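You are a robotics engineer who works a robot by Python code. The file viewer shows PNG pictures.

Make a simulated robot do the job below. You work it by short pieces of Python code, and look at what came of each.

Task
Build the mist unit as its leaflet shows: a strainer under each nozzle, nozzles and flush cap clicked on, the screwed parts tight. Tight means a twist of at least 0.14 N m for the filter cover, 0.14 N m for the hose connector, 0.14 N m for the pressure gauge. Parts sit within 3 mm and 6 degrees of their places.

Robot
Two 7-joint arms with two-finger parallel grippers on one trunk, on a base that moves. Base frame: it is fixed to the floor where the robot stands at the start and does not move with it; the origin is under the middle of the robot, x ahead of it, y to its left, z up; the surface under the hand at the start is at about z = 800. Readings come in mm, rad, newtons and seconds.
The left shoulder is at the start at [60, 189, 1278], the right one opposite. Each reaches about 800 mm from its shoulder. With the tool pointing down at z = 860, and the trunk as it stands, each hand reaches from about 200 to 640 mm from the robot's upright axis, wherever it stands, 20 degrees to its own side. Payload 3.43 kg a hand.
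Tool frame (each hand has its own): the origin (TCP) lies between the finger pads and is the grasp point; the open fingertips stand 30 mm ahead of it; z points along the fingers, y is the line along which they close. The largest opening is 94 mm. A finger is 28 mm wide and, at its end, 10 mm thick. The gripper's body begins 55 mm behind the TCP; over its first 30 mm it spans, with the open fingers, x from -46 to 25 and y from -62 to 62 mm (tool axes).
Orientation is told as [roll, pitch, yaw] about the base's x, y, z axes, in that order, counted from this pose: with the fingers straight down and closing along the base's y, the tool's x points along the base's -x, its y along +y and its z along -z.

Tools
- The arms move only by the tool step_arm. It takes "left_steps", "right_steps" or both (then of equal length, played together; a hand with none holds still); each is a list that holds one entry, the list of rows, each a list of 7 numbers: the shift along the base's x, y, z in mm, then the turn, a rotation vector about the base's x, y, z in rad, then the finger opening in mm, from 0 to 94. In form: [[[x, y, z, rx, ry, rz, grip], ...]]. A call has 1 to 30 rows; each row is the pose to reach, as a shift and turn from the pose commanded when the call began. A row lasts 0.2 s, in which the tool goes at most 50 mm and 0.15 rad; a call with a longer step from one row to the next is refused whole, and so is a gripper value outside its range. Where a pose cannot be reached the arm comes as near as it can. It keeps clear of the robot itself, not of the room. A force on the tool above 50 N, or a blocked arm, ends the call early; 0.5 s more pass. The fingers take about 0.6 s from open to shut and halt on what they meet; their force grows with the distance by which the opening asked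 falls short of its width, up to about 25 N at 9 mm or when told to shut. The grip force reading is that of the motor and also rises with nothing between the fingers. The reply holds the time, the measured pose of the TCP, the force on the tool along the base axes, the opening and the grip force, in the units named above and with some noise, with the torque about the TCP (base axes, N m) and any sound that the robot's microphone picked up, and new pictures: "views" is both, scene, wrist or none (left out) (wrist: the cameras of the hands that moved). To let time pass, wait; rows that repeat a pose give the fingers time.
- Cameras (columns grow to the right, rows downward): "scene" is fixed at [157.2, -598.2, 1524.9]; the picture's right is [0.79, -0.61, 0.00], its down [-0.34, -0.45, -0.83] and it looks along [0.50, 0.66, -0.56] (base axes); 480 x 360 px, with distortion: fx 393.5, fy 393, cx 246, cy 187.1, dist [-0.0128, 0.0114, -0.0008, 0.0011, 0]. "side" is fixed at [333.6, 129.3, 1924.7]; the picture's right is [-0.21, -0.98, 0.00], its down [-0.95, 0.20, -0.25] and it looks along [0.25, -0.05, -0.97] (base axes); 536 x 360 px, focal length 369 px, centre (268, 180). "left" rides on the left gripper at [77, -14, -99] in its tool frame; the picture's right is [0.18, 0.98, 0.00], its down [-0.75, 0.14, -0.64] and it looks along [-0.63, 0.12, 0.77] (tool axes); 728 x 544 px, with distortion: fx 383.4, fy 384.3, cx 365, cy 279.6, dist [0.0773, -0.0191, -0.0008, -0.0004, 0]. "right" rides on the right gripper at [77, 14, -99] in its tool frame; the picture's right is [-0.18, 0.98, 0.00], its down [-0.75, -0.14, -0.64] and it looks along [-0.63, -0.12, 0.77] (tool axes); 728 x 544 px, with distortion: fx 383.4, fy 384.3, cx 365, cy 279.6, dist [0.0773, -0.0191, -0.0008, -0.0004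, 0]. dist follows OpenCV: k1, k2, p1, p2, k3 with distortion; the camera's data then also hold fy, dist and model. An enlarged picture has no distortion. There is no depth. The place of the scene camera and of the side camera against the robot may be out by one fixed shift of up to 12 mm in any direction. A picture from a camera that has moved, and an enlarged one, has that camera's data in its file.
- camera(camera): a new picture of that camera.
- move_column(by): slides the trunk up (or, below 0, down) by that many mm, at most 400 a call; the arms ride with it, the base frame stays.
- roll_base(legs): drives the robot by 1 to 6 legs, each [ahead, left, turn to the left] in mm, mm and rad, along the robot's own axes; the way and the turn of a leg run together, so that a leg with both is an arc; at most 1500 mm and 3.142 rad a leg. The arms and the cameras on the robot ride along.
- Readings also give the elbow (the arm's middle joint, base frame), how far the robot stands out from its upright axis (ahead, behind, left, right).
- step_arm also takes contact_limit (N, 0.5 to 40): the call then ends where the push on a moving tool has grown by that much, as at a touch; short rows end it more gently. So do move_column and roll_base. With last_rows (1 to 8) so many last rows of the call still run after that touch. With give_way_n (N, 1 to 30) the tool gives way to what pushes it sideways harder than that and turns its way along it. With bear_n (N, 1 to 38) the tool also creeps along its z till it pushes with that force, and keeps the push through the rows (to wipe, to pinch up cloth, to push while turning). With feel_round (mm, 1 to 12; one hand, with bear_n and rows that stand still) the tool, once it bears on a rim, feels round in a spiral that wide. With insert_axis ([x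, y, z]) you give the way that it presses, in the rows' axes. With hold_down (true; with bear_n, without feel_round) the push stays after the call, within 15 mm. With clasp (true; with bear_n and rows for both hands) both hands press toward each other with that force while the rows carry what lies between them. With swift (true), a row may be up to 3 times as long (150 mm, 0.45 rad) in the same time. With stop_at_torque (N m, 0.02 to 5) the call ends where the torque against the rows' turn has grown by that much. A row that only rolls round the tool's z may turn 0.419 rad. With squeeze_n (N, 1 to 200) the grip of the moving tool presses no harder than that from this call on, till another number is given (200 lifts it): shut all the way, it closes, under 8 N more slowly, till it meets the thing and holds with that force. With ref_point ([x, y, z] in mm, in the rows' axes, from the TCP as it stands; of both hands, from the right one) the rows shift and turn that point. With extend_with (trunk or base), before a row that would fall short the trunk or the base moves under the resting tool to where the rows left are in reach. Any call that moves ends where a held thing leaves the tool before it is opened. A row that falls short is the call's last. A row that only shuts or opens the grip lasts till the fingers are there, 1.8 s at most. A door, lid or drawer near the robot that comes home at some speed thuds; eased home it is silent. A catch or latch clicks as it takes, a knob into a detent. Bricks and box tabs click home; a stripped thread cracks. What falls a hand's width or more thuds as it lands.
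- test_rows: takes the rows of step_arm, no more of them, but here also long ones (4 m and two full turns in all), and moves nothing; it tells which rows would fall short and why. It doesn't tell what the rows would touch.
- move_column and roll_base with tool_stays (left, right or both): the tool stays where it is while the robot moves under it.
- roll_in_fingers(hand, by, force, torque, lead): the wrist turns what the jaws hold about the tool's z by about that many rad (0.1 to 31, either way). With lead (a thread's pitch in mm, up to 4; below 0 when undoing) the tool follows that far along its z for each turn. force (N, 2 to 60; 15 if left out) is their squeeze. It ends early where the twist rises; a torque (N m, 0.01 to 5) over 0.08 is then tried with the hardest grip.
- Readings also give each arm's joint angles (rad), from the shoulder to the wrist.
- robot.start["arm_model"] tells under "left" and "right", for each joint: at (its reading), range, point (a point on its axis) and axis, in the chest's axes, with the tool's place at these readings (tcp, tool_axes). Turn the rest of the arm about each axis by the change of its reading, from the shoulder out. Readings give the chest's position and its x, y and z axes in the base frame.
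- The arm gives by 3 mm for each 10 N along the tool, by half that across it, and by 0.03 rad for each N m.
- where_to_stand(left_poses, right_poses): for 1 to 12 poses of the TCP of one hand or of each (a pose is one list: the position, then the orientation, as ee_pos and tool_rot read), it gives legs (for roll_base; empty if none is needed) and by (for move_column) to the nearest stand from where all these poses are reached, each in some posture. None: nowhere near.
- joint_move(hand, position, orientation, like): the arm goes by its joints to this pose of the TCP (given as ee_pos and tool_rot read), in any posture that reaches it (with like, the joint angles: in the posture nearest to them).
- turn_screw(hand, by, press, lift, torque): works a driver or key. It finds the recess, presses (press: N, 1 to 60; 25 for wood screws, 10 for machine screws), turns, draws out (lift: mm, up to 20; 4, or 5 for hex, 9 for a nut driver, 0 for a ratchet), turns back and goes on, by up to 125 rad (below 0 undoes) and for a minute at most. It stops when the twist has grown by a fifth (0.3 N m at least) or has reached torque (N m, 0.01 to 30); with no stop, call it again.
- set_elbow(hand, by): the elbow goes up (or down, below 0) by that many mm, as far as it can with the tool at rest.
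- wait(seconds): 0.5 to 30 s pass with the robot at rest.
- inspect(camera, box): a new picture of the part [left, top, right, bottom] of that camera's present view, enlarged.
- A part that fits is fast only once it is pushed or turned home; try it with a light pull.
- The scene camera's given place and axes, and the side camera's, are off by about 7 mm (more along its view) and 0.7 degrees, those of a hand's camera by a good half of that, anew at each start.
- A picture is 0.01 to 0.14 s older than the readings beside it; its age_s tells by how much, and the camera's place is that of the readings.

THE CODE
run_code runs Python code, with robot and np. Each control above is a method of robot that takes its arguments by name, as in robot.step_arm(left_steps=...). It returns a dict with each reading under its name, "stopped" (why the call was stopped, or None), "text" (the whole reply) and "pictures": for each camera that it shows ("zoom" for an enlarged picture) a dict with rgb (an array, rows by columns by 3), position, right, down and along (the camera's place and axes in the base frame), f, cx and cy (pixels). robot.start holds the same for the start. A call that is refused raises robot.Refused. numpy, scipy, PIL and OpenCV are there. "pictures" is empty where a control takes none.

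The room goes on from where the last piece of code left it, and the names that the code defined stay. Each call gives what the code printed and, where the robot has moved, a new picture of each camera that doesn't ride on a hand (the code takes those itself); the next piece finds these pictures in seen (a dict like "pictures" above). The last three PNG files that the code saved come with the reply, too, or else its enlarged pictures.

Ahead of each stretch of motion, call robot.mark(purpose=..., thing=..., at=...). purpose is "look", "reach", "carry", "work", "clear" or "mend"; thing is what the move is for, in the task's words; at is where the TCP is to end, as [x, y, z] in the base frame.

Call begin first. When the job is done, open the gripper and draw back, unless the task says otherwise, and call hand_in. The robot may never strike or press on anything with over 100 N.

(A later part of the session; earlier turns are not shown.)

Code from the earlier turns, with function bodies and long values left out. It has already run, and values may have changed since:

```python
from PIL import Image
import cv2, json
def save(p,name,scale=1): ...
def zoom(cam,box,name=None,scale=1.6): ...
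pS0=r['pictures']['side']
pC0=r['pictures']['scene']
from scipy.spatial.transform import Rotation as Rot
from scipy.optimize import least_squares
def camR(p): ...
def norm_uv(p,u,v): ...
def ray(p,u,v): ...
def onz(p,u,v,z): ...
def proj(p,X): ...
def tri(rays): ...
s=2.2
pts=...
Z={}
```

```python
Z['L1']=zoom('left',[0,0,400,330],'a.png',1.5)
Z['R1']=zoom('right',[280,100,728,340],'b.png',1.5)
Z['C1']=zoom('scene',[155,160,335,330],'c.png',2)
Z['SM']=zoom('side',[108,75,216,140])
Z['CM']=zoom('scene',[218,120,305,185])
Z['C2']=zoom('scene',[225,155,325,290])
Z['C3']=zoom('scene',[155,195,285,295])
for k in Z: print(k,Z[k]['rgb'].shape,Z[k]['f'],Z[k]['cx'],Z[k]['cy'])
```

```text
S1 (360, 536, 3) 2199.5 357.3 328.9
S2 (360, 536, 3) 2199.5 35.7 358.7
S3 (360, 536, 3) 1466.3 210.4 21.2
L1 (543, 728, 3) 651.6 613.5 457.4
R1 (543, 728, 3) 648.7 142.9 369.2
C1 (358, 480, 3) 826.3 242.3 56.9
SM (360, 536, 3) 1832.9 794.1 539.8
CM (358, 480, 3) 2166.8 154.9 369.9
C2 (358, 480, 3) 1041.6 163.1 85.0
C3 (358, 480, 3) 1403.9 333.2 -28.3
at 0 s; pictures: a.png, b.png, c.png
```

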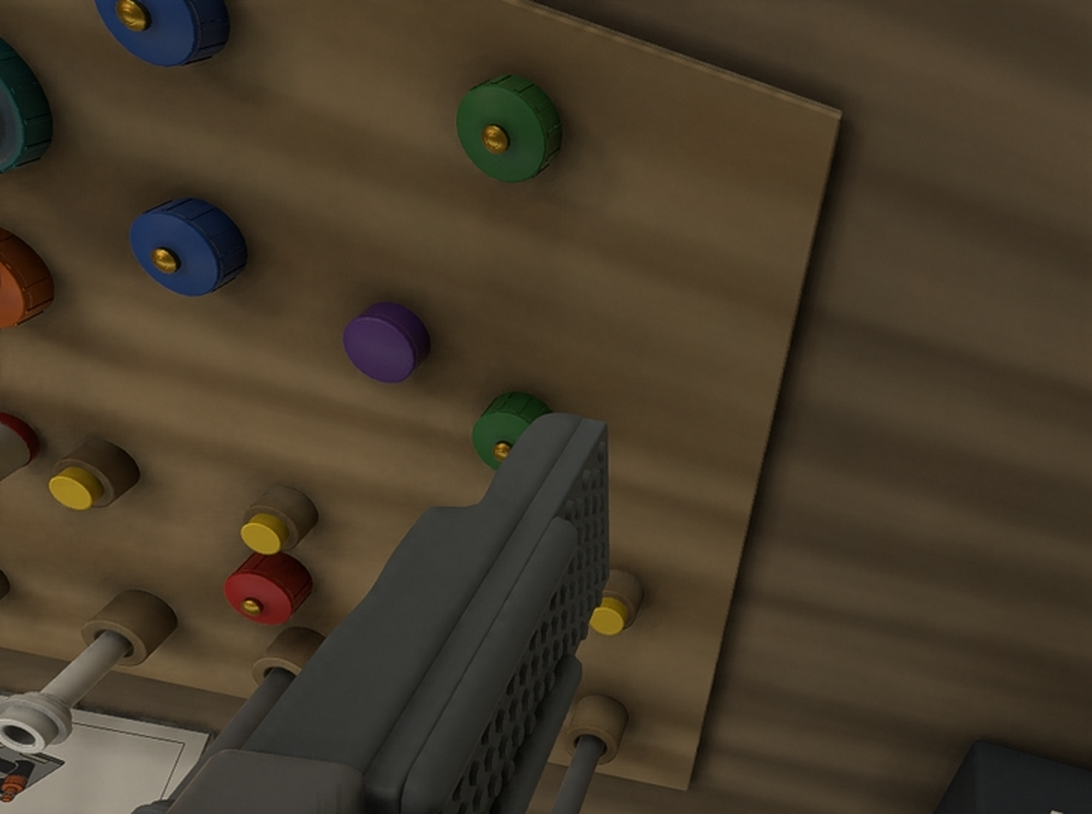

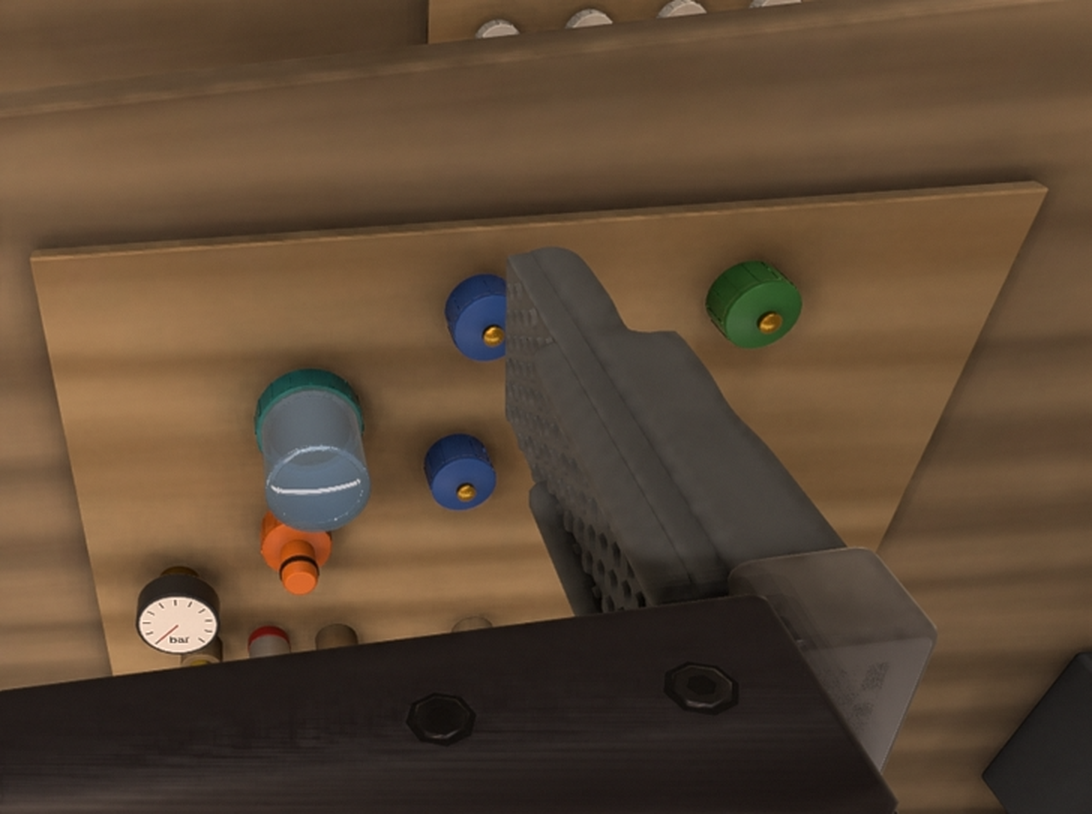

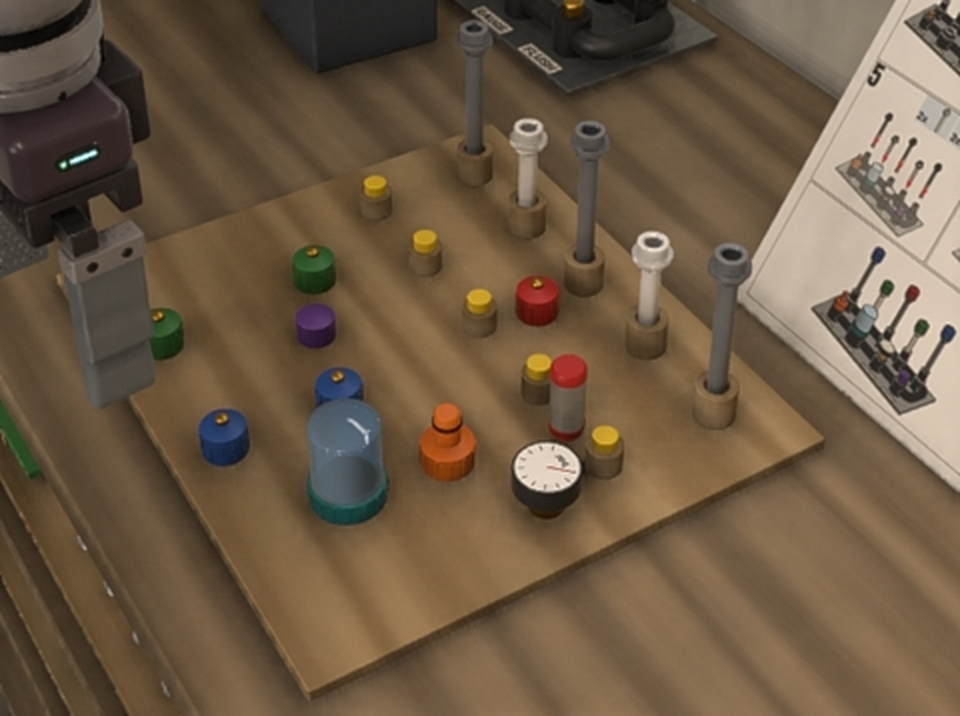

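```python
Z['SM']=zoom('side',[105,72,220,145]); Z['CM']=zoom('scene',[215,115,310,187])
OBS=[]  # (cam, pic, name, u, v, sigma_px)
def add(cam,p,sc,d,sig=0.7):
    for k,(u,v) in d.items(): OBS.append((cam,p,k,(u+.5)/sc-.5,(v+.5)/sc-.5,sig))
add('side',Z['S1'],2,dict(r1=(238,177),r2=(534,208),r3=(814,121),red=(853,409),s1=(302,608),s2=(571,581),s3=(839,553),bBL=(92,213)))
add('side',Z['S2'],2,dict(r3=(170,180),r4=(443,214),r5=(742,124),s3=(196,612),s4=(464,587),s5=(731,559),filter=(610,554),bBR=(833,138),leaf=(331,65)))
add('side',Z['S3'],2,dict(green2=(280,174),purple=(411,224),blue2=(583,242),green1=(323,460),blue1=(597,436),hose=(763,130),gauge=(898,42),bFL=(66,583),cover=(775,283)))
add('left',Z['L1'],1.5,dict(blue1=(132,13),green1=(494,139),blue2=(164,260),purple=(381,348),green2=(502,451),s4=(73,490),s3=(261,535),red=(251,607),s1=(607,617),r4=(19,735),bFL=(841,115),bBL=(688,789),leaf=(213,734)),1.0)
add('right',Z['R1'],1.5,dict(blue1=(492,336),green1=(770,322),blue2=(466,492),hose=(299,578),gauge=(177,624),bFR=(31,259),bFL=(1047,188),cover=(319,488)),1.0)
add('scene',Z['C2'],2,dict(r1=(313,63),r2=(381,187),r3=(459,191),r4=(538,332),r5=(637,347),s1=(188,260),s2=(251,328),s3=(319,403),s4=(395,486),s5=(478,576),red=(393,384),filter=(432,490),gauge=(405,614),hose=(279,548),green2=(110,344),purple=(113,428),blue2=(141,501),bBL=(335,183),bBR=(753,579),cover=(150,563),leaf=(647,403)))
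add('scene',Z['C3'],2,dict(green1=(110,286),green2=(374,179),purple=(379,289),blue2=(416,389),blue1=(219,461),hose=(603,452),gauge=(772,544),filter=(809,374),s1=(480,64),s2=(565,156),s3=(657,257),s4=(759,368),s5=(872,492),red=(756,231),cover=(428,477)))
add('scene',Z['C1'],2,dict(bFR=(310,692),bBR=(823,437)))
add('side',Z['SM'],2,dict(k1=(128,228),k2=(305,207),k3=(479,185),k4=(654,163),k5=(827,141),pI=(161,431),pF=(381,399),pG=(617,372),pU=(821,347),mBR=(956,108),mFR=(995,484)))
add('scene',Z['CM'],2,dict(k1=(330,119),k2=(418,179),k3=(511,242),k4=(611,310),k5=(716,381),pI=(175,194),pF=(284,268),pG=(407,364),pU=(525,452),mFR=(514,665),mBR=(866,535)))
CAMS=['side','scene','left','right']
CORR={c:np.zeros(6) for c in CAMS}
def corr(p,cam,c=None):
    c=CORR[cam] if c is None else c
    R=camR(p); q=dict(p); q['position']=np.array(p['position'])+R@c[:3]
    R2=R@Rot.from_rotvec(c[3:]).as_matrix(); q['right'],q['down'],q['along']=R2.T
    return q
SAMEZ=[['r1','r3','r5'],['r2','r4'],['s1','s2','s3','s4','s5'],['red','green1','green2','blue1','blue2'],['bBL','bBR','bFL','bFR'],['k1','k2','k3','k4','k5'],['mBR','mFR']]
def BA(verbose=True):
    names=sorted({o[2] for o in OBS}); X0=[]
    for n in names: X0.append(tri([ray(corr(o[1],o[0]),o[3],o[4]) for o in OBS if o[2]==n])[0])
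    ix={n:i for i,n in enumerate(names)}
    groups={}
    for o in OBS: groups.setdefault(id(o[1]),[]).append(o)
    def res(x):
        C=x[:24].reshape(4,6); X=x[24:].reshape(-1,3); out=[]
        for g in groups.values():
            q=corr(g[0][1],g[0][0],C[CAMS.index(g[0][0])])
            out.append(((proj(q,X[[ix[o[2]] for o in g]])-np.array([o[3:5] for o in g]))/np.array([[o[5]] for o in g])).ravel())
        for i,c in enumerate(CAMS):
            out.append(C[i,:3]/(np.array([6,6,9]) if i<2 else 2.5)); out.append(C[i,3:]/(0.008 if i<2 else 0.0045))
        for g in SAMEZ:
            z=X[[ix[n] for n in g],2]; out.append((z-z.mean())/0.2)
        return np.concatenate(out)
    sol=least_squares(res,np.concatenate([np.concatenate([CORR[c] for c in CAMS]),np.ravel(X0)]),loss='soft_l1',x_scale='jac')
    for i,c in enumerate(CAMS): CORR[c]=sol.x[6*i:6*i+6]
    P={n:sol.x[24+3*i:27+3*i] for n,i in ix.items()}
    if verbose:
        print('rms',np.sqrt(np.mean(sol.fun**2)),'max',abs(sol.fun).max())
        for c in CAMS: print(c,CORR[c][:3],np.degrees(CORR[c][3:]))
    return P
P=BA()
for k,v in P.items(): print(k,v)
for i in range(5):
    r=robot.camera(camera='left'); print(r.keys() if i==0 else '',r['pictures']['left']['position'],r['pictures']['left']['along'])
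```

```text
rms 0.4805829512734546 max 3.717817871184772
side [ 0.67  0.1  -0.12] [ 0.4  -0.16  0.39]
scene [5.63 9.29 3.32] [-0.31  0.17  0.27]
left [ 0.37 -1.46  0.6 ] [-0.01  0.   -0.02]
right [ 0.59  1.89 -1.85] [-0.08  0.16  0.05]
bBL [790.17 206.97 796.67]
bBR [ 745.94 -171.86  796.72]
bFL [451.92 245.97 796.66]
bFR [ 408.73 -133.14  796.66]
blue1 [459.76  37.79 823.08]
blue2 [532.82  26.1  823.06]
cover [497.51 -36.65 852.08]
filter [629.23 -73.03 848.05]
gauge [ 582.45 -110.78  827.72]
green1 [473.52 140.41 823.12]
green2 [584.34 133.6  823.07]
hose [558.32 -49.8  835.7 ]
k1 [1000.48  478.58  848.99]
k2 [995.08 417.83 849.01]
k3 [990.19 357.82 849.02]
k4 [985.26 297.18 849.01]
k5 [980.42 237.14 849.01]
leaf [800.54 -43.65 789.34]
mBR [1015.68  194.19  794.9 ]
mFR [866.31 206.7  794.94]
pF [921.12 403.49 841.91]
pG [914.14 323.21 840.31]
pI [927.21 479.48 839.3 ]
pU [908.66 253.12 839.48]
purple [556.42  88.54 812.4 ]
r1 [740.59 161.86 922.46]
r2 [732.39  91.89 882.35]
r3 [724.39  22.   922.47]
r4 [716.08 -47.6  882.3 ]
r5 [ 708.32 -117.8   922.45]
red [681.67  19.2  823.  ]
s1 [660.21 171.53 820.95]
s2 [652.3  101.54 820.98]
s3 [644.4   31.5  821.01]
s4 [636.08 -38.45 820.98]
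s5 [ 628.28 -108.58  821.  ]
dict_keys(['stopped', 'text', 'taken', 'pictures']) [ 384.7  260.4 1174.1] [ 0.63  0.12 -0.77]
 [ 384.7  260.4 1174.1] [ 0.63  0.12 -0.77]
 [ 384.7  260.4 1174.1] [ 0.63  0.12 -0.77]
 [ 384.7  260.4 1174.1] [ 0.63  0.12 -0.77]
 [ 384.7  260.4 1174.1] [ 0.63  0.12 -0.77]
at 0 s; pictures: 038_zoom.png, 039_zoom.png
```

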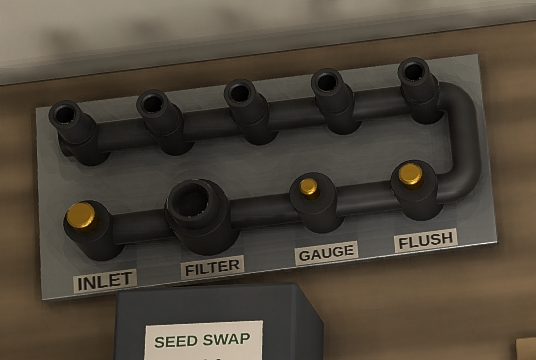

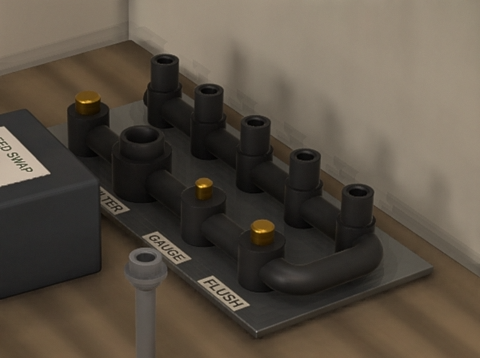

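```python
AM=robot.start['arm_model']
def fk(hand,q):
    m=AM[hand]; R=np.eye(3); t=np.zeros(3); pts=[]
    for i in range(7):
        a=np.array(m['axis'][i]); a/=np.linalg.norm(a); p=np.array(m['point'][i])
        pts.append(R@p+t)
        Ri=Rot.from_rotvec(a*(q[i]-m['at'][i])).as_matrix()
        t=R@(p-Ri@p)+t; R=R@Ri
    return R@np.array(m['tcp'])+t, R@np.array(m['tool_axes']).T, np.array(pts)
R0=np.diag([-1.,1,-1])
def rpy2R(rpy): return Rot.from_euler('xyz',rpy).as_matrix()@R0
def R2rpy(R): return Rot.from_matrix(R@R0.T).as_euler('xyz')
def ik(hand,stand,pos,R,q0=None):
    x,y,h,cz=stand
    Rb=Rot.from_euler('z',h).as_matrix(); pl=Rb.T@(np.array(pos)-np.array([x+3*np.cos(h),y+3*np.sin(h),cz])); Rl=Rb.T@R
    rg=np.array(AM[hand]['range']); q0=np.array(AM[hand]['at']) if q0 is None else q0
    def f(q):
        p,Rq,_=fk(hand,q); return np.concatenate([p-pl,300*Rot.from_matrix(Rq@Rl.T).as_rotvec(),0.05*(q-q0)])
    s=least_squares(f,np.clip(q0,rg[:,0]+.031,rg[:,1]-.031),bounds=(rg[:,0]+.03,rg[:,1]-.03))
    pts=fk(hand,s.x)[2]@Rb.T+np.array([x,y,cz])
    return s.x,np.linalg.norm(s.fun[:6]),pts
# max reach from shoulder with tool pitch
for pit in (0,0.3,0.5,0.7,0.9):
  row=[]
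  for cz in (1277,1200,1150,1100,1050):
    lo,hi=300,900
    for _ in range(9):
        m=(lo+hi)/2
        q,e,_p=ik('left',(0,0,0,cz),[61+m,188,845],rpy2R([0,-pit,0]))
        if e<0.5: lo=m
        else: hi=m
    row.append(round(lo))
  print(pit,row)
for cz in (1277,1200,1150,1100):
    for z in (830,960,1020):
        ok=[m for m in range(100,600,20) if ik('left',(0,0,0,cz),[61+m,188,z],rpy2R([0,0,0]))[1]<0.5]
        print(cz,z,ok[0] if ok else None,ok[-1] if ok else None)
# shelf
Sc=corr(pS0,'side');Cc=corr(pC0,'scene')
def plane(p,a,b):
    o,d1=ray(p,a[0]/s,a[1]/s);_,d2=ray(p,b[0]/s,b[1]/s);n=np.cross(d1,d2);return n,n@o
n1,d1=plane(Sc,(93,57),(590,2));n2,d2=plane(Cc,(607,3),(1056,107))
for y in (0,300): print('LED',y,np.linalg.solve([n1,n2,[0,1,0]],[d1,d2,y]))
print('table front',[onz(Sc,u/s,v/s,792) for u,v in [(178,637),(560,592),(1170,500)]])
print('table back',[onz(Sc,u/s,v/s,792) for u,v in [(176,200),(1130,84)]])
print('box',[onz(Sc,u/s,v/s,792) for u,v in [(384,374),(383,305)]],tri([ray(Sc,367/s,365/s),ray(Cc,447/s,349/s)]))
```

```text
0 [545, 559, 557, 548, 530]
0.3 [605, 633, 645, 648, 645]
0.5 [635, 666, 679, 687, 691]
0.7 [657, 691, 707, 717, 724]
0.9 [670, 709, 727, 741, 749]
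1277 830 100 540
1277 960 100 540
1277 1020 100 540
1200 830 100 540
1200 960 100 540
1200 1020 140 500
1150 830 100 540
1150 960 140 520
1150 1020 180 480
1100 830 100 540
1100 960 160 480
1100 1020 180 420
LED 0 [ 816.25    0.   1351.87]
LED 300 [ 847.51  300.   1347.31]
table front [array([424.89, 678.48, 792.  ]), array([371.46, 166.48, 792.  ]), array([ 309.54, -688.01,  792.  ])]
table back [array([1077.24,  624.6 ,  792.  ]), array([ 948.88, -890.5 ,  792.  ])]
box [array([728.9 , 352.79, 792.  ]), array([835.47, 337.92, 792.  ])] (array([723.39, 358.89, 863.54]), [1.7001836944990363, 1.7001836944989894])
at 0 s; pictures: none, as the robot has not moved
```

```python
pb=corr(zoom('side',[240,270,400,360]),'side')
for z in (60,150,250,330):
    print(z,[onz(pb,u/2,v/2,z)[:2] for u,v in [(146,354),(655,241),(679,280),(147,480),(175,720),(300,315),(570,253),(750,380),(820,650),(200,375),(690,295)]])
SM=corr(Z['SM'],'side');CM=corr(Z['CM'],'scene')
# manifold frame
def circ(X,r,n=48):
    a=np.linspace(0,2*np.pi,n); return np.array(X)+np.stack([r*np.cos(a),r*np.sin(a),0*a],1)
def draw(p,curves,name,sc=2,col=(0,255,0)):
    im=cv2.resize(np.array(p['rgb']).astype(np.uint8),None,fx=sc,fy=sc,interpolation=cv2.INTER_CUBIC)
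    for c in curves:
        uv=(proj(p,c)+.5)*sc-.5
        cv2.polylines(im,[np.round(uv*16).astype(np.int32)],False,col,1,cv2.LINE_AA,4)
    Image.fromarray(im).save(name)
ex=(P['k1']-P['k5']);ex[2]=0;ex/=np.linalg.norm(ex); print('long axis',ex,np.degrees(np.arctan2(ex[1],ex[0]))-90)
ey=np.array([ex[1],-ex[0],0])
def at(n,z): return np.array([P[n][0],P[n][1],z])
cur=[circ(at('pF',795),21),circ(at('pF',830),21),circ(P['pF'],16),circ(at('pG',795),16),circ(at('pG',827),16),circ(P['pG'],6),circ(P['pU'],8),circ(P['pI'],9.5),circ(P['k3'],11),circ(P['k3'],6),circ(at('k3',826),13)]
a=np.linspace(0,2*np.pi,40)
for t in (0.45,0.6):
    c=at('pF',813)*(1-t)+at('pG',813)*t
    cur.append(c+np.outer(10*np.cos(a),ey)+np.outer(10*np.sin(a),[0,0,1]))
def gam(p,g=0.6):
    q=dict(p);q['rgb']=(255*(np.array(p['rgb'])/255.)**g).astype(np.uint8);return q
draw(gam(SM),cur,'a.png');draw(gam(CM),cur,'b.png')
pbx=corr(zoom('side',[100,110,200,190]),'side'); pcx=corr(zoom('scene',[170,115,270,190]),'scene')
for nm,a_,b_ in [('BR',(704,186),(615,347)),('FR',(695,486),(336,415)),('BL',(357,200),(473,210)),('labFR',(630,582),(219,412)),('labFL',(399,593),(140,315)),('botFR',(751,540),(348,594))]:
    print(nm,tri([ray(pbx,a_[0]/2,a_[1]/2),ray(pcx,b_[0]/2,b_[1]/2)]))
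save(gam(pb),'c.png',2)
```

```text
60 [array([223.19, 192.02]), array([ 219.45, -183.61]), array([ 189.7 , -193.35]), array([140.5 , 209.23]), array([-15.35, 223.29]), array([225.27,  78.44]), array([ 224.68, -121.55]), array([ 113.02, -224.55]), array([ -68.35, -223.38]), array([200.96, 157.4 ]), array([ 178.04, -198.32])]
150 [array([228.5 , 188.96]), array([ 224.94, -168.54]), array([ 196.63, -177.81]), array([149.81, 205.34]), array([  1.48, 218.73]), array([230.48,  80.87]), array([ 229.92, -109.47]), array([ 123.65, -207.5 ]), array([ -48.97, -206.39]), array([207.35, 156.01]), array([ 185.54, -182.54])]
250 [array([234.41, 185.56]), array([ 231.05, -151.79]), array([ 204.33, -160.54]), array([160.15, 201.02]), array([ 20.18, 213.65]), array([236.28,  83.56]), array([235.75, -96.06]), array([ 135.46, -188.56]), array([ -27.43, -187.51]), array([214.45, 154.47]), array([ 193.86, -165.  ])]
330 [array([239.13, 182.84]), array([ 235.94, -138.4 ]), array([ 210.49, -146.73]), array([168.42, 197.57]), array([ 35.14, 209.59]), array([240.91,  85.72]), array([240.41, -85.32]), array([ 144.92, -173.41]), array([ -10.19, -172.41]), array([220.13, 153.24]), array([ 200.53, -150.97])]
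long axis [0.08 1.   0.  ] -4.750145760687431
BR (array([834.13, 337.2 , 862.59]), [0.2221184435808624, 0.22211844358075006])
FR (array([728.2 , 355.47, 864.2 ]), [1.3341538806060491, 1.334153880606141])
BL (array([854.68, 454.67, 862.25]), [0.28221613806446705, 0.28221613806434026])
labFR (array([698.81, 381.79, 864.19]), [0.3560576962040397, 0.35605769620406785])
labFL (array([711.72, 457.13, 864.6 ]), [0.48281661241548324, 0.482816612415359])
botFR (array([729.27, 354.95, 791.69]), [0.19347765102005185, 0.19347765102013287])
at 0 s; pictures: a.png, b.png, c.png
```

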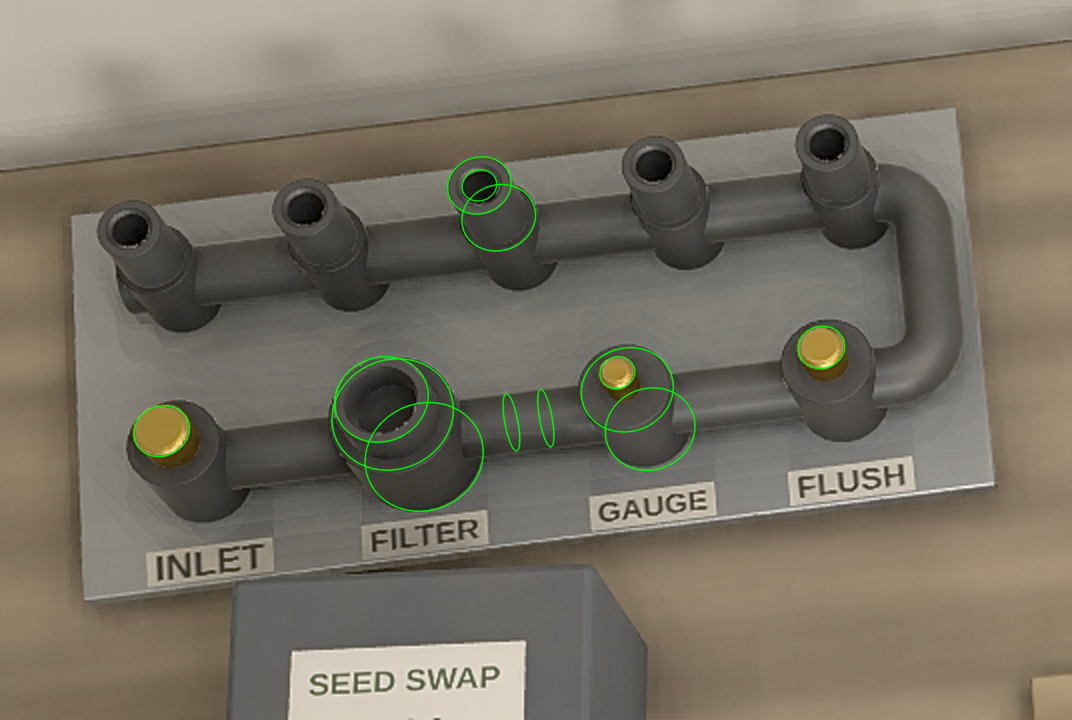

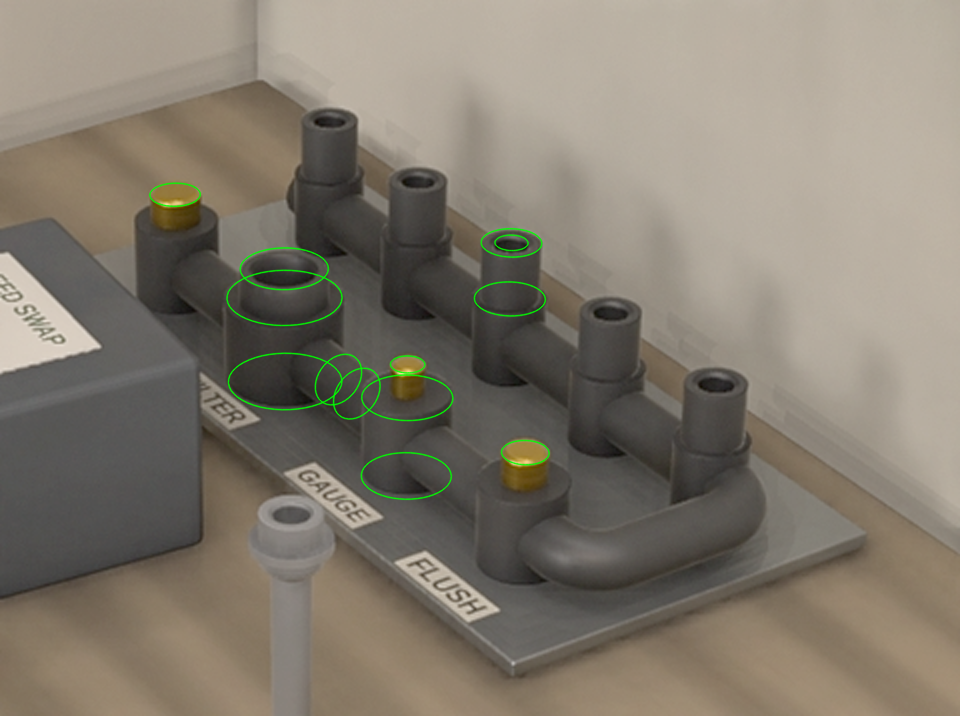

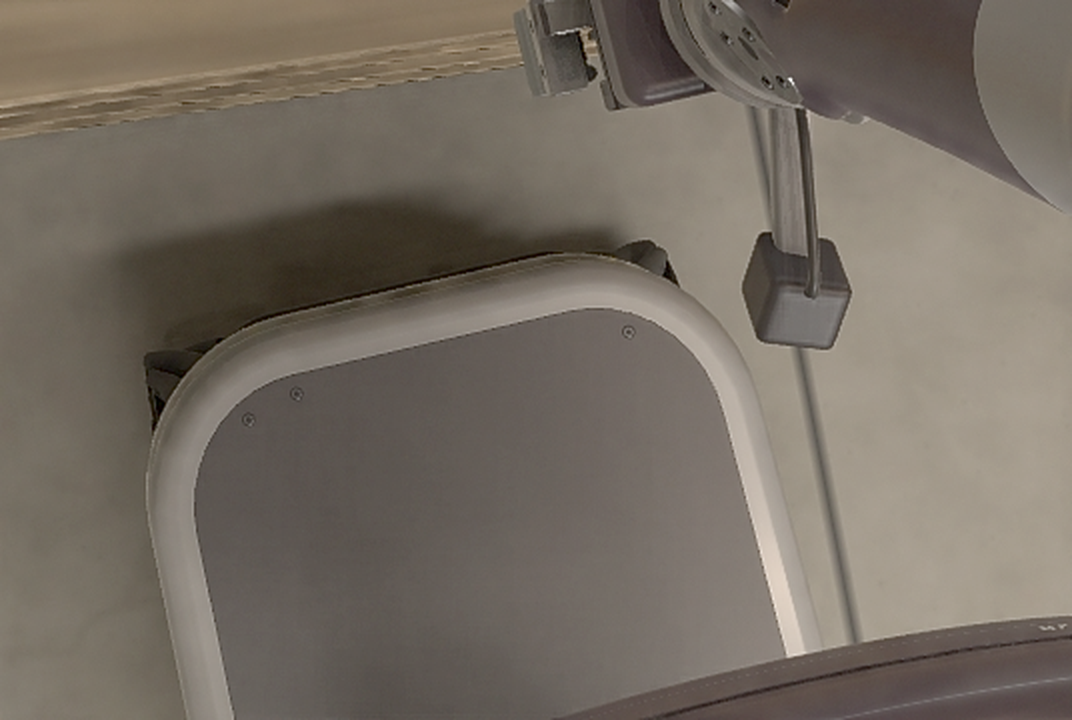

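```python
TA=np.radians(-4.8); nv=np.array([np.cos(TA),np.sin(TA),0]); tv=np.array([-np.sin(TA),np.cos(TA),0]); zv=np.array([0,0,1.])
def oriR(tx,ty,yaw): return Rot.from_rotvec([tx,ty,0]).as_matrix()@Rot.from_euler('z',yaw).as_matrix()@R0
pipe=(at('pF',813)-21*ex+at('pG',813)+16*ex)/2; print(pipe)
F=88*nv+400*tv; print('F',F)
for cz in (1277,1240,1210,1180):
    out=[]
    for pit in (0.12,0.16,0.2,0.24,0.28):
        R=oriR(*(-pit*tv[:2]),TA-np.pi/2); tcp=pipe-20*R[:,2]
        e=[ik('left',(F[0],F[1],-np.pi/2,cz),tcp+[0,0,dz],R,np.array([1.6,1.3,0.1,0.5,0,0.9,-1.6]))[1] for dz in (0,100)]
        out.append(np.round(e,1))
    print(cz,out)
h=np.radians(-60)
sh=np.array([230,110]); B=sh-np.array([[np.cos(h),-np.sin(h)],[np.sin(h),np.cos(h)]])@[61,188]; print('B',B,B@nv[:2])
shift=(-435)*nv+19*tv
for cz in (1277,1240,1210):
    out={}
    for nm,X in [('r5',at('r5',930)),('r5up',at('r5',1000)),('s5',at('s5',845)),('r1',at('r1',1000)),('k1',at('k1',1025)+shift),('k1',at('k1',1025)+shift),('pI',at('pI',850)+shift),('g1',at('green1',830))]:
        az=np.arctan2(X[1]-sh[1],X[0]-sh[0])
        q,e,_p=ik('left',(B[0],B[1],h,cz),X,oriR(0,0,az),np.array([az-h,0.9,0.3,1.,0,0.8,0]))
        out[nm]=(round(e,1),round(q[0],2),round(q[5],2))
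    print(cz,out)
```

```text
[917.42 360.86 813.  ]
F [121.16 391.23   0.  ]
1277 [array([31.4,  8.4]), array([24.9,  0.1]), array([18.6,  0. ]), array([12.4,  0. ]), array([6.4, 0. ])]
1240 [array([19.8,  6.5]), array([13.1,  0. ]), array([6.5, 0. ]), array([0.1, 0. ]), array([0., 0.])]
1210 [array([13. ,  7.2]), array([5.4, 0. ]), array([0., 0.]), array([0., 0.]), array([0., 0.])]
1180 [array([8.7, 9.7]), array([0.4, 0.2]), array([0., 0.]), array([0., 0.]), array([0., 0.])]
B [36.69 68.83] 30.79921591494461
1277 {'r5': (np.float64(0.0), np.float64(0.6), np.float64(0.8)), 'r5up': (np.float64(0.0), np.float64(0.6), np.float64(0.86)), 's5': (np.float64(0.0), np.float64(0.55), np.float64(0.47)), 'r1': (np.float64(0.0), np.float64(1.15), np.float64(0.8)), 'k1': (np.float64(0.0), np.float64(1.94), np.float64(0.93)), 'pI': (np.float64(0.0), np.float64(2.06), np.float64(0.65)), 'g1': (np.float64(0.0), np.float64(1.17), np.float64(-0.19))}
1240 {'r5': (np.float64(0.0), np.float64(0.6), np.float64(0.83)), 'r5up': (np.float64(0.0), np.float64(0.6), np.float64(0.92)), 's5': (np.float64(0.0), np.float64(0.55), np.float64(0.48)), 'r1': (np.float64(0.0), np.float64(1.15), np.float64(0.85)), 'k1': (np.float64(4.6), np.float64(1.94), np.float64(0.93)), 'pI': (np.float64(0.0), np.float64(2.06), np.float64(0.66)), 'g1': (np.float64(0.0), np.float64(1.17), np.float64(-0.17))}
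1210 {'r5': (np.float64(0.0), np.float64(0.6), np.float64(0.86)), 'r5up': (np.float64(0.0), np.float64(0.6), np.float64(0.93)), 's5': (np.float64(0.0), np.float64(0.55), np.float64(0.5)), 'r1': (np.float64(0.0), np.float64(1.15), np.float64(0.9)), 'k1': (np.float64(11.9), np.float64(1.94), np.float64(0.93)), 'pI': (np.float64(0.0), np.float64(2.06), np.float64(0.67)), 'g1': (np.float64(0.0), np.float64(1.17), np.float64(-0.14))}
at 0 s; pictures: none, as the robot has not moved
```

```python
LAST=robot.start
def show(r,keys=('time_s','stopped','left_ee_pos','left_tool_rot','left_contact_force','left_torque','left_gripper_width','left_grasp_force')):
    print(' | '.join(f"{k.replace('left_','')}: {r.get(k)}" for k in keys))
def arc_leg(cur,goal):
    th=goal[2]-cur[2]; c,s_=np.cos(cur[2]),np.sin(cur[2])
    d=np.array([[c,s_],[-s_,c]])@(np.array(goal[:2])-np.array(cur[:2]))
    if abs(th)<1e-4: return [float(d[0]),float(d[1]),0.]
    V=np.array([[np.sin(th),-(1-np.cos(th))],[1-np.cos(th),np.sin(th)]])/th
    a=np.linalg.solve(V,d); return [float(a[0]),float(a[1]),float(th)]
leg=arc_leg([0,0,0],[F[0]-4,F[1]-4,-np.pi/2]); print(leg)
Rg=oriR(*(-0.2*tv[:2]),TA-np.pi/2); tcp_g=pipe-20*Rg[:,2]
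robot.mark(purpose='reach',thing='mist unit base',at=tcp_g.round().tolist())
r=robot.roll_base(legs=[leg]); print(r['text'])
r=robot.move_column(by=-65); print(r['text']); LAST=r
```

```text
[-212.11325524440167, 396.1516939362391, -1.5707963267948966]
time_s: 4.4
left_ee_pos: [384.6, -87.5, 1075.1]
left_tool_rot: [0.001, 0.001, -1.585]
left_contact_force: [-0.1, 0.0, 0.5]
left_torque: [-0.01, -0.02, 0.0]
left_gripper_width: 93.8
left_grasp_force: 0.1
left_joint angles: [0.208, 0.553, 0.335, 1.658, 0.0, 0.595, -0.208]
left_elbow: [350.8, 88.5, 1487.1]
right_ee_pos: [61.3, 32.9, 1057.9]
right_tool_rot: [-0.001, 0.001, -1.585]
right_contact_force: [-0.7, -0.3, -0.4]
right_torque: [0.02, 0.03, -0.01]
right_gripper_width: 94.1
right_grasp_force: 0.1
right_joint angles: [-0.447, 0.372, 0.44, 2.004, -0.002, 0.328, 0.449]
right_elbow: [14.4, 141.2, 1513.7]
trunk travel left (down, up): [-850.0, 140.0]
robot x, y, heading: [116.2, 379.9, -1.583]
stands out: [511.0, 238.0, 335.0, 276.0]
chest position: [119.4, 376.2, 1277.6]
chest axes: [[-0.0143, -0.9999, -0.0019], [0.9999, -0.0143, -0.0002], [0.0001, -0.0019, 1.0]]
cut short: leg 1
time_s: 5.8
left_ee_pos: [385.6, -87.9, 1012.5]
left_tool_rot: [-0.001, 0.001, -1.585]
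left_contact_force: [0.1, 0.5, 0.4]
left_torque: [-0.01, 0.02, 0.01]
left_gripper_width: 93.8
left_grasp_force: 0.1
left_joint angles: [0.206, 0.553, 0.333, 1.658, 0.002, 0.597, -0.208]
left_elbow: [351.3, 92.7, 1422.0]
right_ee_pos: [62.2, 32.0, 994.8]
right_tool_rot: [-0.001, 0.001, -1.585]
right_contact_force: [0.1, -0.4, 0.0]
right_torque: [0.0, 0.0, -0.01]
right_gripper_width: 94.1
right_grasp_force: 0.2
right_joint angles: [-0.447, 0.367, 0.445, 2.0, -0.002, 0.332, 0.449]
right_elbow: [12.1, 142.4, 1444.9]
trunk travel left (down, up): [-785.0, 205.0]
robot x, y, heading: [116.1, 379.8, -1.583]
stands out: [511.0, 238.0, 335.0, 276.0]
chest position: [120.3, 376.3, 1212.7]
chest axes: [[-0.0141, -0.9999, -0.0013], [0.9999, -0.0141, -0.0006], [0.0005, -0.0013, 1.0]]
at 6 s; pictures: scene, side
```

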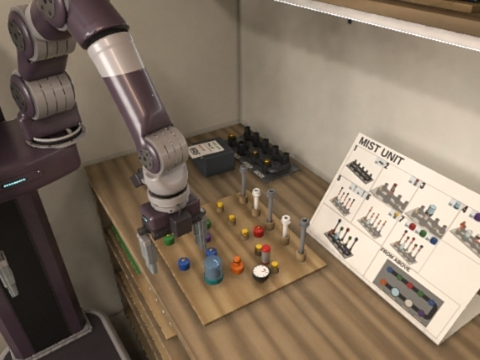

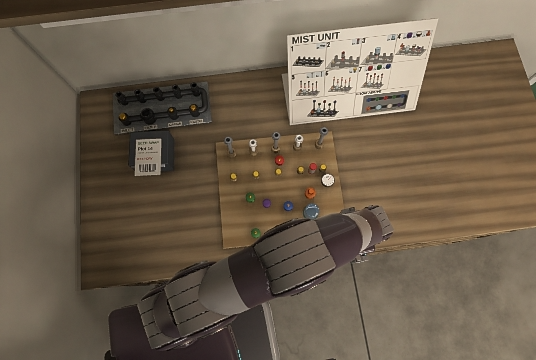

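```python
print({k:v for k,v in r.items() if k not in('pictures','text')}.keys())
p=zoom('scene',[0,200,220,360]); save(gam(p),'a.png',2)
p=zoom('side',[60,260,320,360]); save(gam(p),'b.png',2)
Z['L2']=zoom('left',[330,0,728,330],'c.png',1.5)
```

```text
dict_keys(['stopped', 'time_s', 'left_ee_pos', 'left_tool_rot', 'left_contact_force', 'left_torque', 'left_gripper_width', 'left_grasp_force', 'left_joint angles', 'left_elbow', 'right_ee_pos', 'right_tool_rot', 'right_contact_force', 'right_torque', 'right_gripper_width', 'right_grasp_force', 'right_joint angles', 'right_elbow', 'trunk travel left (down, up)', 'robot x, y, heading', 'stands out', 'chest position', 'chest axes'])
at 6 s; pictures: a.png, b.png, c.png
```

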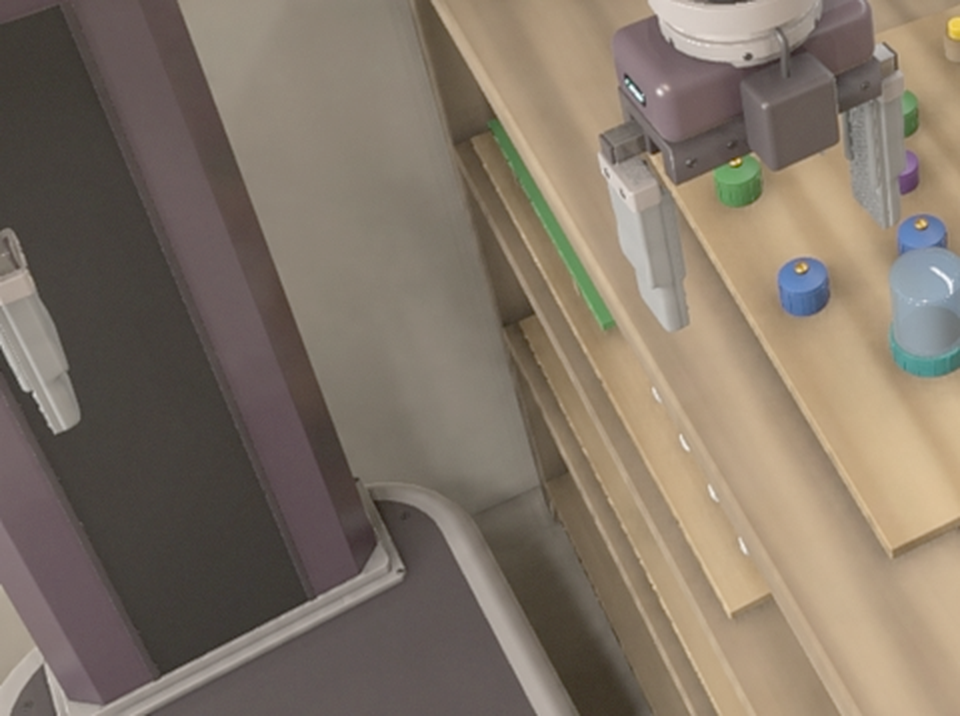

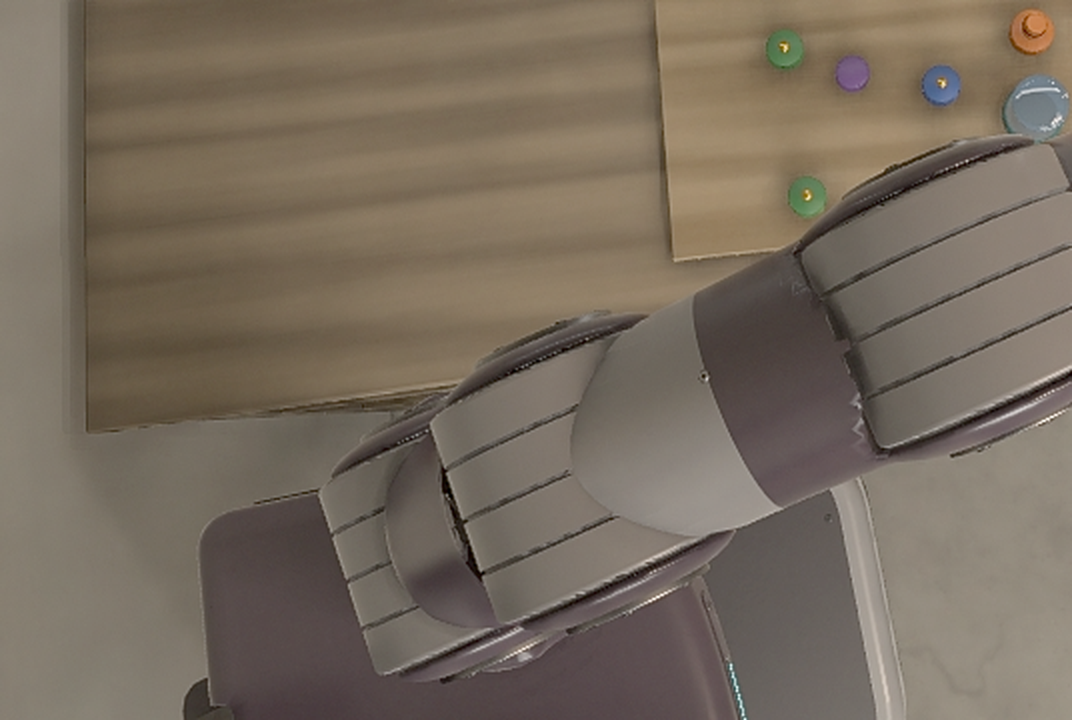

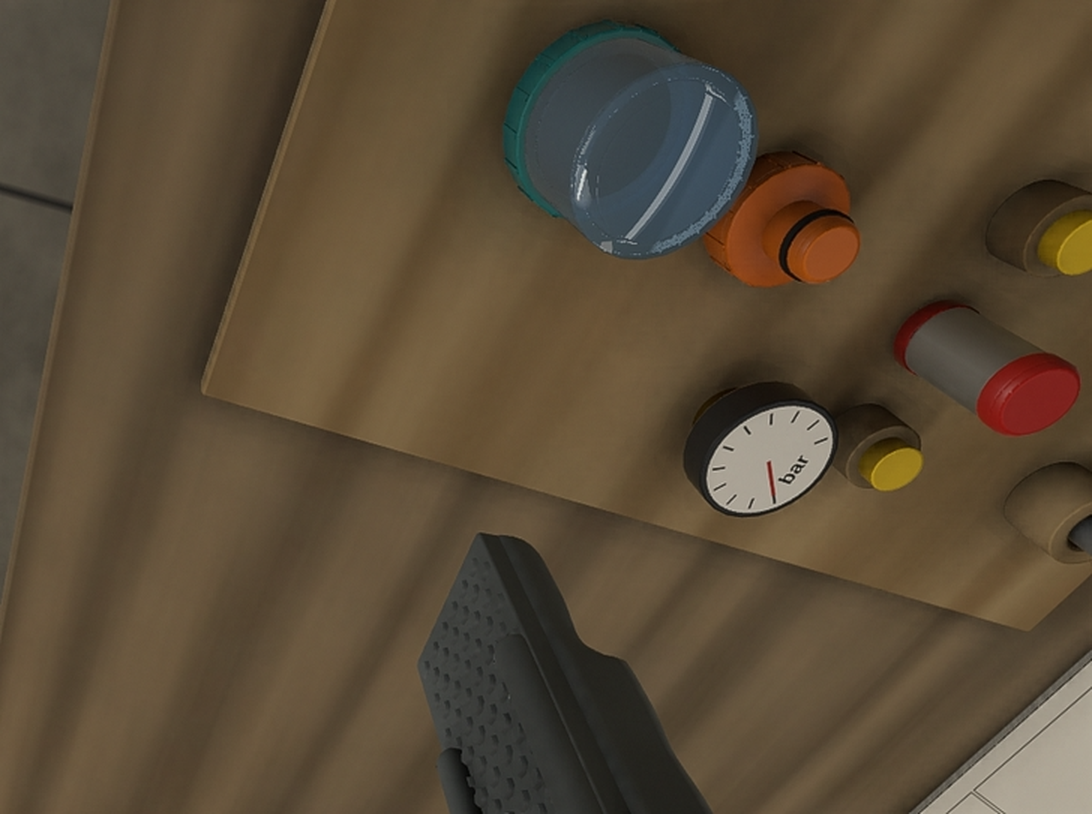

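```python
add('left',Z['L2'],1.5,dict(cover=(665,160),hose=(826,249),gauge=(769,460),s5=(894,465),filter=(1039,395),s4=(1078,243),bFR=(208,393),bBR=(1028,629)),1.0)
from scipy.sparse import lil_matrix
PIC={}
def pkey(cam,p): return (cam,)+tuple(np.round(p['position'],1))
def BA(verbose=True):
    names=sorted({o[2] for o in OBS}); 
    names=[n for n in names if len({pkey(o[0],o[1]) for o in OBS if o[2]==n})>1]
    ob=[o for o in OBS if o[2] in names]; X0=[]
    for n in names: X0.append(tri([ray(corr(o[1],o[0]),o[3],o[4]) for o in ob if o[2]==n])[0])
    ix={n:i for i,n in enumerate(names)}
    groups={}
    for o in ob: groups.setdefault(id(o[1]),[]).append(o)
    pk=sorted({pkey(o[0],o[1]) for o in ob if o[0] in('left','right')}); N=3*len(names)
    G=[(g[0][0],g[0][1],[ix[o[2]] for o in g],np.array([o[3:5] for o in g]),np.array([[o[5]] for o in g])) for g in groups.values()]
    def res(x):
        C=x[:24].reshape(4,6); X=x[24:24+N].reshape(-1,3); D=x[24+N:].reshape(-1,6); out=[]
        for cam,p,ii,uv,sg in G:
            c=C[CAMS.index(cam)]
            if cam in('left','right'): c=c+D[pk.index(pkey(cam,p))]
            out.append(((proj(corr(p,cam,c),X[ii])-uv)/sg).ravel())
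        for i,c in enumerate(CAMS):
            out.append(C[i,:3]/(np.array([6,6,9]) if i<2 else 2.5)); out.append(C[i,3:]/(0.008 if i<2 else 0.0045))
        out.append((D/np.array([.5,.5,.5,.001,.001,.001])).ravel())
        for g in SAMEZ:
            g=[n for n in g if n in ix]
            if len(g)>1: z=X[[ix[n] for n in g],2]; out.append((z-z.mean())/0.2)
        return np.concatenate(out)
    sol=least_squares(res,np.concatenate([np.concatenate([CORR[c] for c in CAMS]),np.ravel(X0),np.zeros(6*len(pk))]),loss='soft_l1',x_scale='jac',max_nfev=40)
    for i,c in enumerate(CAMS): CORR[c]=sol.x[6*i:6*i+6]
    Pn={n:sol.x[24+3*i:27+3*i] for n,i in ix.items()}
    if verbose:
        print('rms',np.sqrt(np.mean(sol.fun**2)),'max',abs(sol.fun).max())
        sd=np.sqrt(np.diag(np.linalg.pinv(sol.jac.T@sol.jac)))
        for i,c in enumerate(CAMS): print(c,CORR[c][:3],np.degrees(CORR[c][3:]),'sd',sd[6*i:6*i+3],np.degrees(sd[6*i+3:6*i+6]))
        print('pt sd',sd[24:27]); print('D',sol.x[24+N:].reshape(-1,6)*[1,1,1,1000,1000,1000])
    return Pn
P=BA()
for k in ('bFL','bFR','filter','r1','r5','pF','pG','k3','mFR'): print(k,P[k])
print(np.linalg.norm(P['r1']-P['r5'])/4,np.linalg.norm(P['k1']-P['k5'])/4)

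# pose vector: x,y,z,tx,ty,yaw,grip
def meas(r,ref_yaw=None):
    R=rpy2R(r['left_tool_rot']); A=R@R0.T
    zt=A[:,2]; ax=np.cross([0,0,1.],zt); n=np.linalg.norm(ax); tilt=ax/n*np.arcsin(n) if n>1e-9 else np.zeros(3)
    yaw=Rot.from_matrix(Rot.from_rotvec(tilt).as_matrix().T@A).as_rotvec()[2]
    if ref_yaw is not None: yaw+=2*np.pi*np.round((ref_yaw-yaw)/(2*np.pi))
    return np.array([*r['left_ee_pos'],tilt[0],tilt[1],yaw,r['left_gripper_width']])
CMD=meas(LAST); CMD[6]=94
def dense(wps,rad):
    wps=[np.array(w,float) for w in wps]; out=[wps[0]]
    for i in range(1,len(wps)-1):
        a,b,c=wps[i-1],wps[i],wps[i+1]; ra=rad[i-1] if isinstance(rad,(list,tuple)) else rad
        la=max(np.linalg.norm(b[:3]-a[:3]),1e-6); lc=max(np.linalg.norm(c[:3]-b[:3]),1e-6)
        p0=b+(a-b)*min(ra/la,0.5 if i>1 else 0.9); p2=b+(c-b)*min(ra/lc,0.5 if i<len(wps)-2 else 0.9)
        for t in np.linspace(0,1,13): out.append((1-t)**2*p0+2*t*(1-t)*b+t*t*p2)
    out.append(wps[-1]); return np.array(out)
def plan(wps,rad=40,v=42,w=0.135,ease=1.6):
    D=dense([CMD]+list(wps),rad); d=np.diff(D,axis=0)
    c=np.maximum.reduce([np.linalg.norm(d[:,:3],axis=1)/v,np.linalg.norm(d[:,3:6],axis=1)/w,abs(d[:,6])/30,np.full(len(d),1e-9)])
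    S=np.concatenate([[0],np.cumsum(c)]); L=S[-1]
    n=max(1,int(np.ceil(L+ease))) if L>0.25 else 1
    k=np.arange(n)+0.5; sp=np.minimum(1,np.minimum(k,n-k)/(ease+0.0001)) if n>1 else np.ones(1)
    ss=np.cumsum(sp)/sp.sum()*L
    return np.stack([np.interp(ss,S,D[:,j]) for j in range(7)],1)
def torows(poses):
    Rc=oriR(*CMD[3:6]); rows=[]
    for p in poses:
        rv=Rot.from_matrix(oriR(*p[3:6])@Rc.T).as_rotvec()
        a=np.linalg.norm(rv)
        if a>1e-6 and abs(p[5]-CMD[5])>np.pi*0.9 and np.sign(rv[2])!=np.sign(p[5]-CMD[5]): rv=rv/a*(a-2*np.pi)
        rows.append([float(x) for x in [*(p[:3]-CMD[:3]),*rv,np.clip(p[6],0,94)]])
    return rows
def run(poses,quiet=False,**kw):
    global CMD,LAST
    poses=np.array(poses,float); r=robot.step_arm(left_steps=[torows(poses)],**kw); LAST=r
    m=meas(r,poses[-1][5])
    extra=[l for l in r['text'].split('\n') if not l.startswith(('time_s','left_ee','left_tool','left_contact_force:','left_torque:','left_gripper','left_grasp','left_joint','left_elbow','right_','trunk','robot x','stands','chest'))]
    if r['stopped'] or kw.get('bear_n') or kw.get('give_way_n'): CMD=m.copy(); CMD[6]=poses[-1][6]
    else: CMD=poses[-1].copy()
    if not quiet:
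        print(f"t={r['time_s']} n={len(poses)} stop={r['stopped']} pos={m[:3]} ori={np.round(m[3:6],3).tolist()} err={m[:3]-poses[-1][:3]} F={r['left_contact_force']} T={r['left_torque']} w={r['left_gripper_width']} g={r['left_grasp_force']}",extra if extra else '')
    return r
def test(poses): print(robot.test_rows(left_steps=[torows(poses)])['text'])
def pose(X,yaw,g,tilt=(0,0)): return np.array([X[0],X[1],X[2],tilt[0],tilt[1],yaw,g],float)
ex=(P['k1']-P['k5']);ex[2]=0;ex/=np.linalg.norm(ex); zp=P['mFR'][2]+18
pipe=(at('pF',zp)-21*ex+at('pG',zp)+16*ex)/2; print('pipe',pipe)
tl=-0.22*tv[:2]; yg=TA-np.pi/2
Rg=oriR(*tl,yg); tcp_g=pipe-20*Rg[:,2]
so=pose(tcp_g-62*Rg[:,2],yg,44,tl)
ps=plan([pose([770,290,995],yg,55,tl*0.7),so],rad=90); print(len(ps)); test(np.vstack([ps,pose(tcp_g,yg,44,tl),pose(tcp_g+[-8,0,100],yg,44,tl)]))
```

```text
rms 0.5246095815145099 max 3.6730047419822704
side [ 0.7   0.64 -0.16] [ 0.29 -0.01  0.31] sd [3.62 3.82 5.23] [0.19 0.19 0.18]
scene [ 6.6  10.34  0.34] [-0.41  0.06  0.28] sd [3.74 3.12 5.27] [0.12 0.18 0.15]
left [-0.98 -4.31 -0.79] [ 0.12 -0.02 -0.13] sd [1.24 2.05 2.09] [0.17 0.15 0.15]
right [-1.26  0.17 -3.02] [-0.01  0.03 -0.03] sd [1.77 1.83 2.19] [0.2  0.2  0.17]
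pt sd [3.9  1.91 3.71]
D [[ 0.02 -0.1  -0.08  0.32  0.23 -0.25]
 [-0.06  0.01  0.05 -0.22 -0.25  0.15]
 [-0.05  0.01 -0.08 -0.    0.02 -0.02]]
bFL [448.65 243.3  795.85]
bFR [ 405.91 -135.61  795.85]
filter [626.51 -75.31 847.43]
r1 [737.55 159.72 921.48]
r5 [ 705.76 -120.07  921.47]
pF [917.22 401.02 840.78]
pG [910.43 320.86 839.16]
k3 [986.32 355.46 847.79]
mFR [862.78 204.34 793.82]
70.39946907028002 60.47608421800779
pipe [913.62 358.45 811.82]
19
every row is in reach
at 6 s; pictures: scene, side
```

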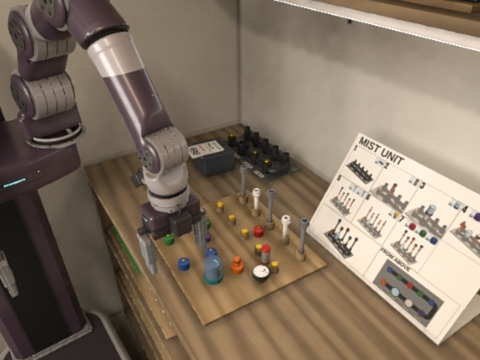

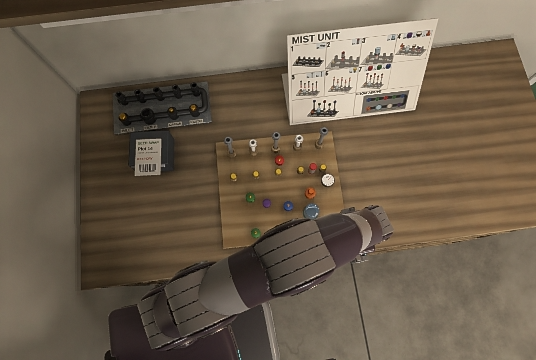

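```python
robot.mark(purpose='reach',thing='mist unit base',at=tcp_g.round().tolist())
r=run(ps)
Z['L3']=zoom('left',[100,0,640,400])
q=corr(Z['L3'],'left')
cur=[circ(P['pF'],16),circ(P['pG'],6),circ(P['pU'],8),circ(P['pI'],9.5)]+[circ(P[f'k{i}'],6) for i in range(1,6)]
draw(gam(q),cur,'a.png',sc=1.5)
save(gam(robot.camera(camera='left')['pictures']['left']),'b.png',1.5)
```

```text
t=10.9 n=19 stop=None pos=[896.4 359.2 891.9] ori=[-0.023, -0.215, -1.657] err=[ 0.61 -0.74  0.05] F=[-0.4, 0.7, -0.2] T=[-0.01, 0.02, 0.01] w=44.0 g=0.2 ["left joints allow a turn about the tool's z of: [1.222, -4.712]"]
at 11 s; pictures: scene, side, a.png, b.png
```

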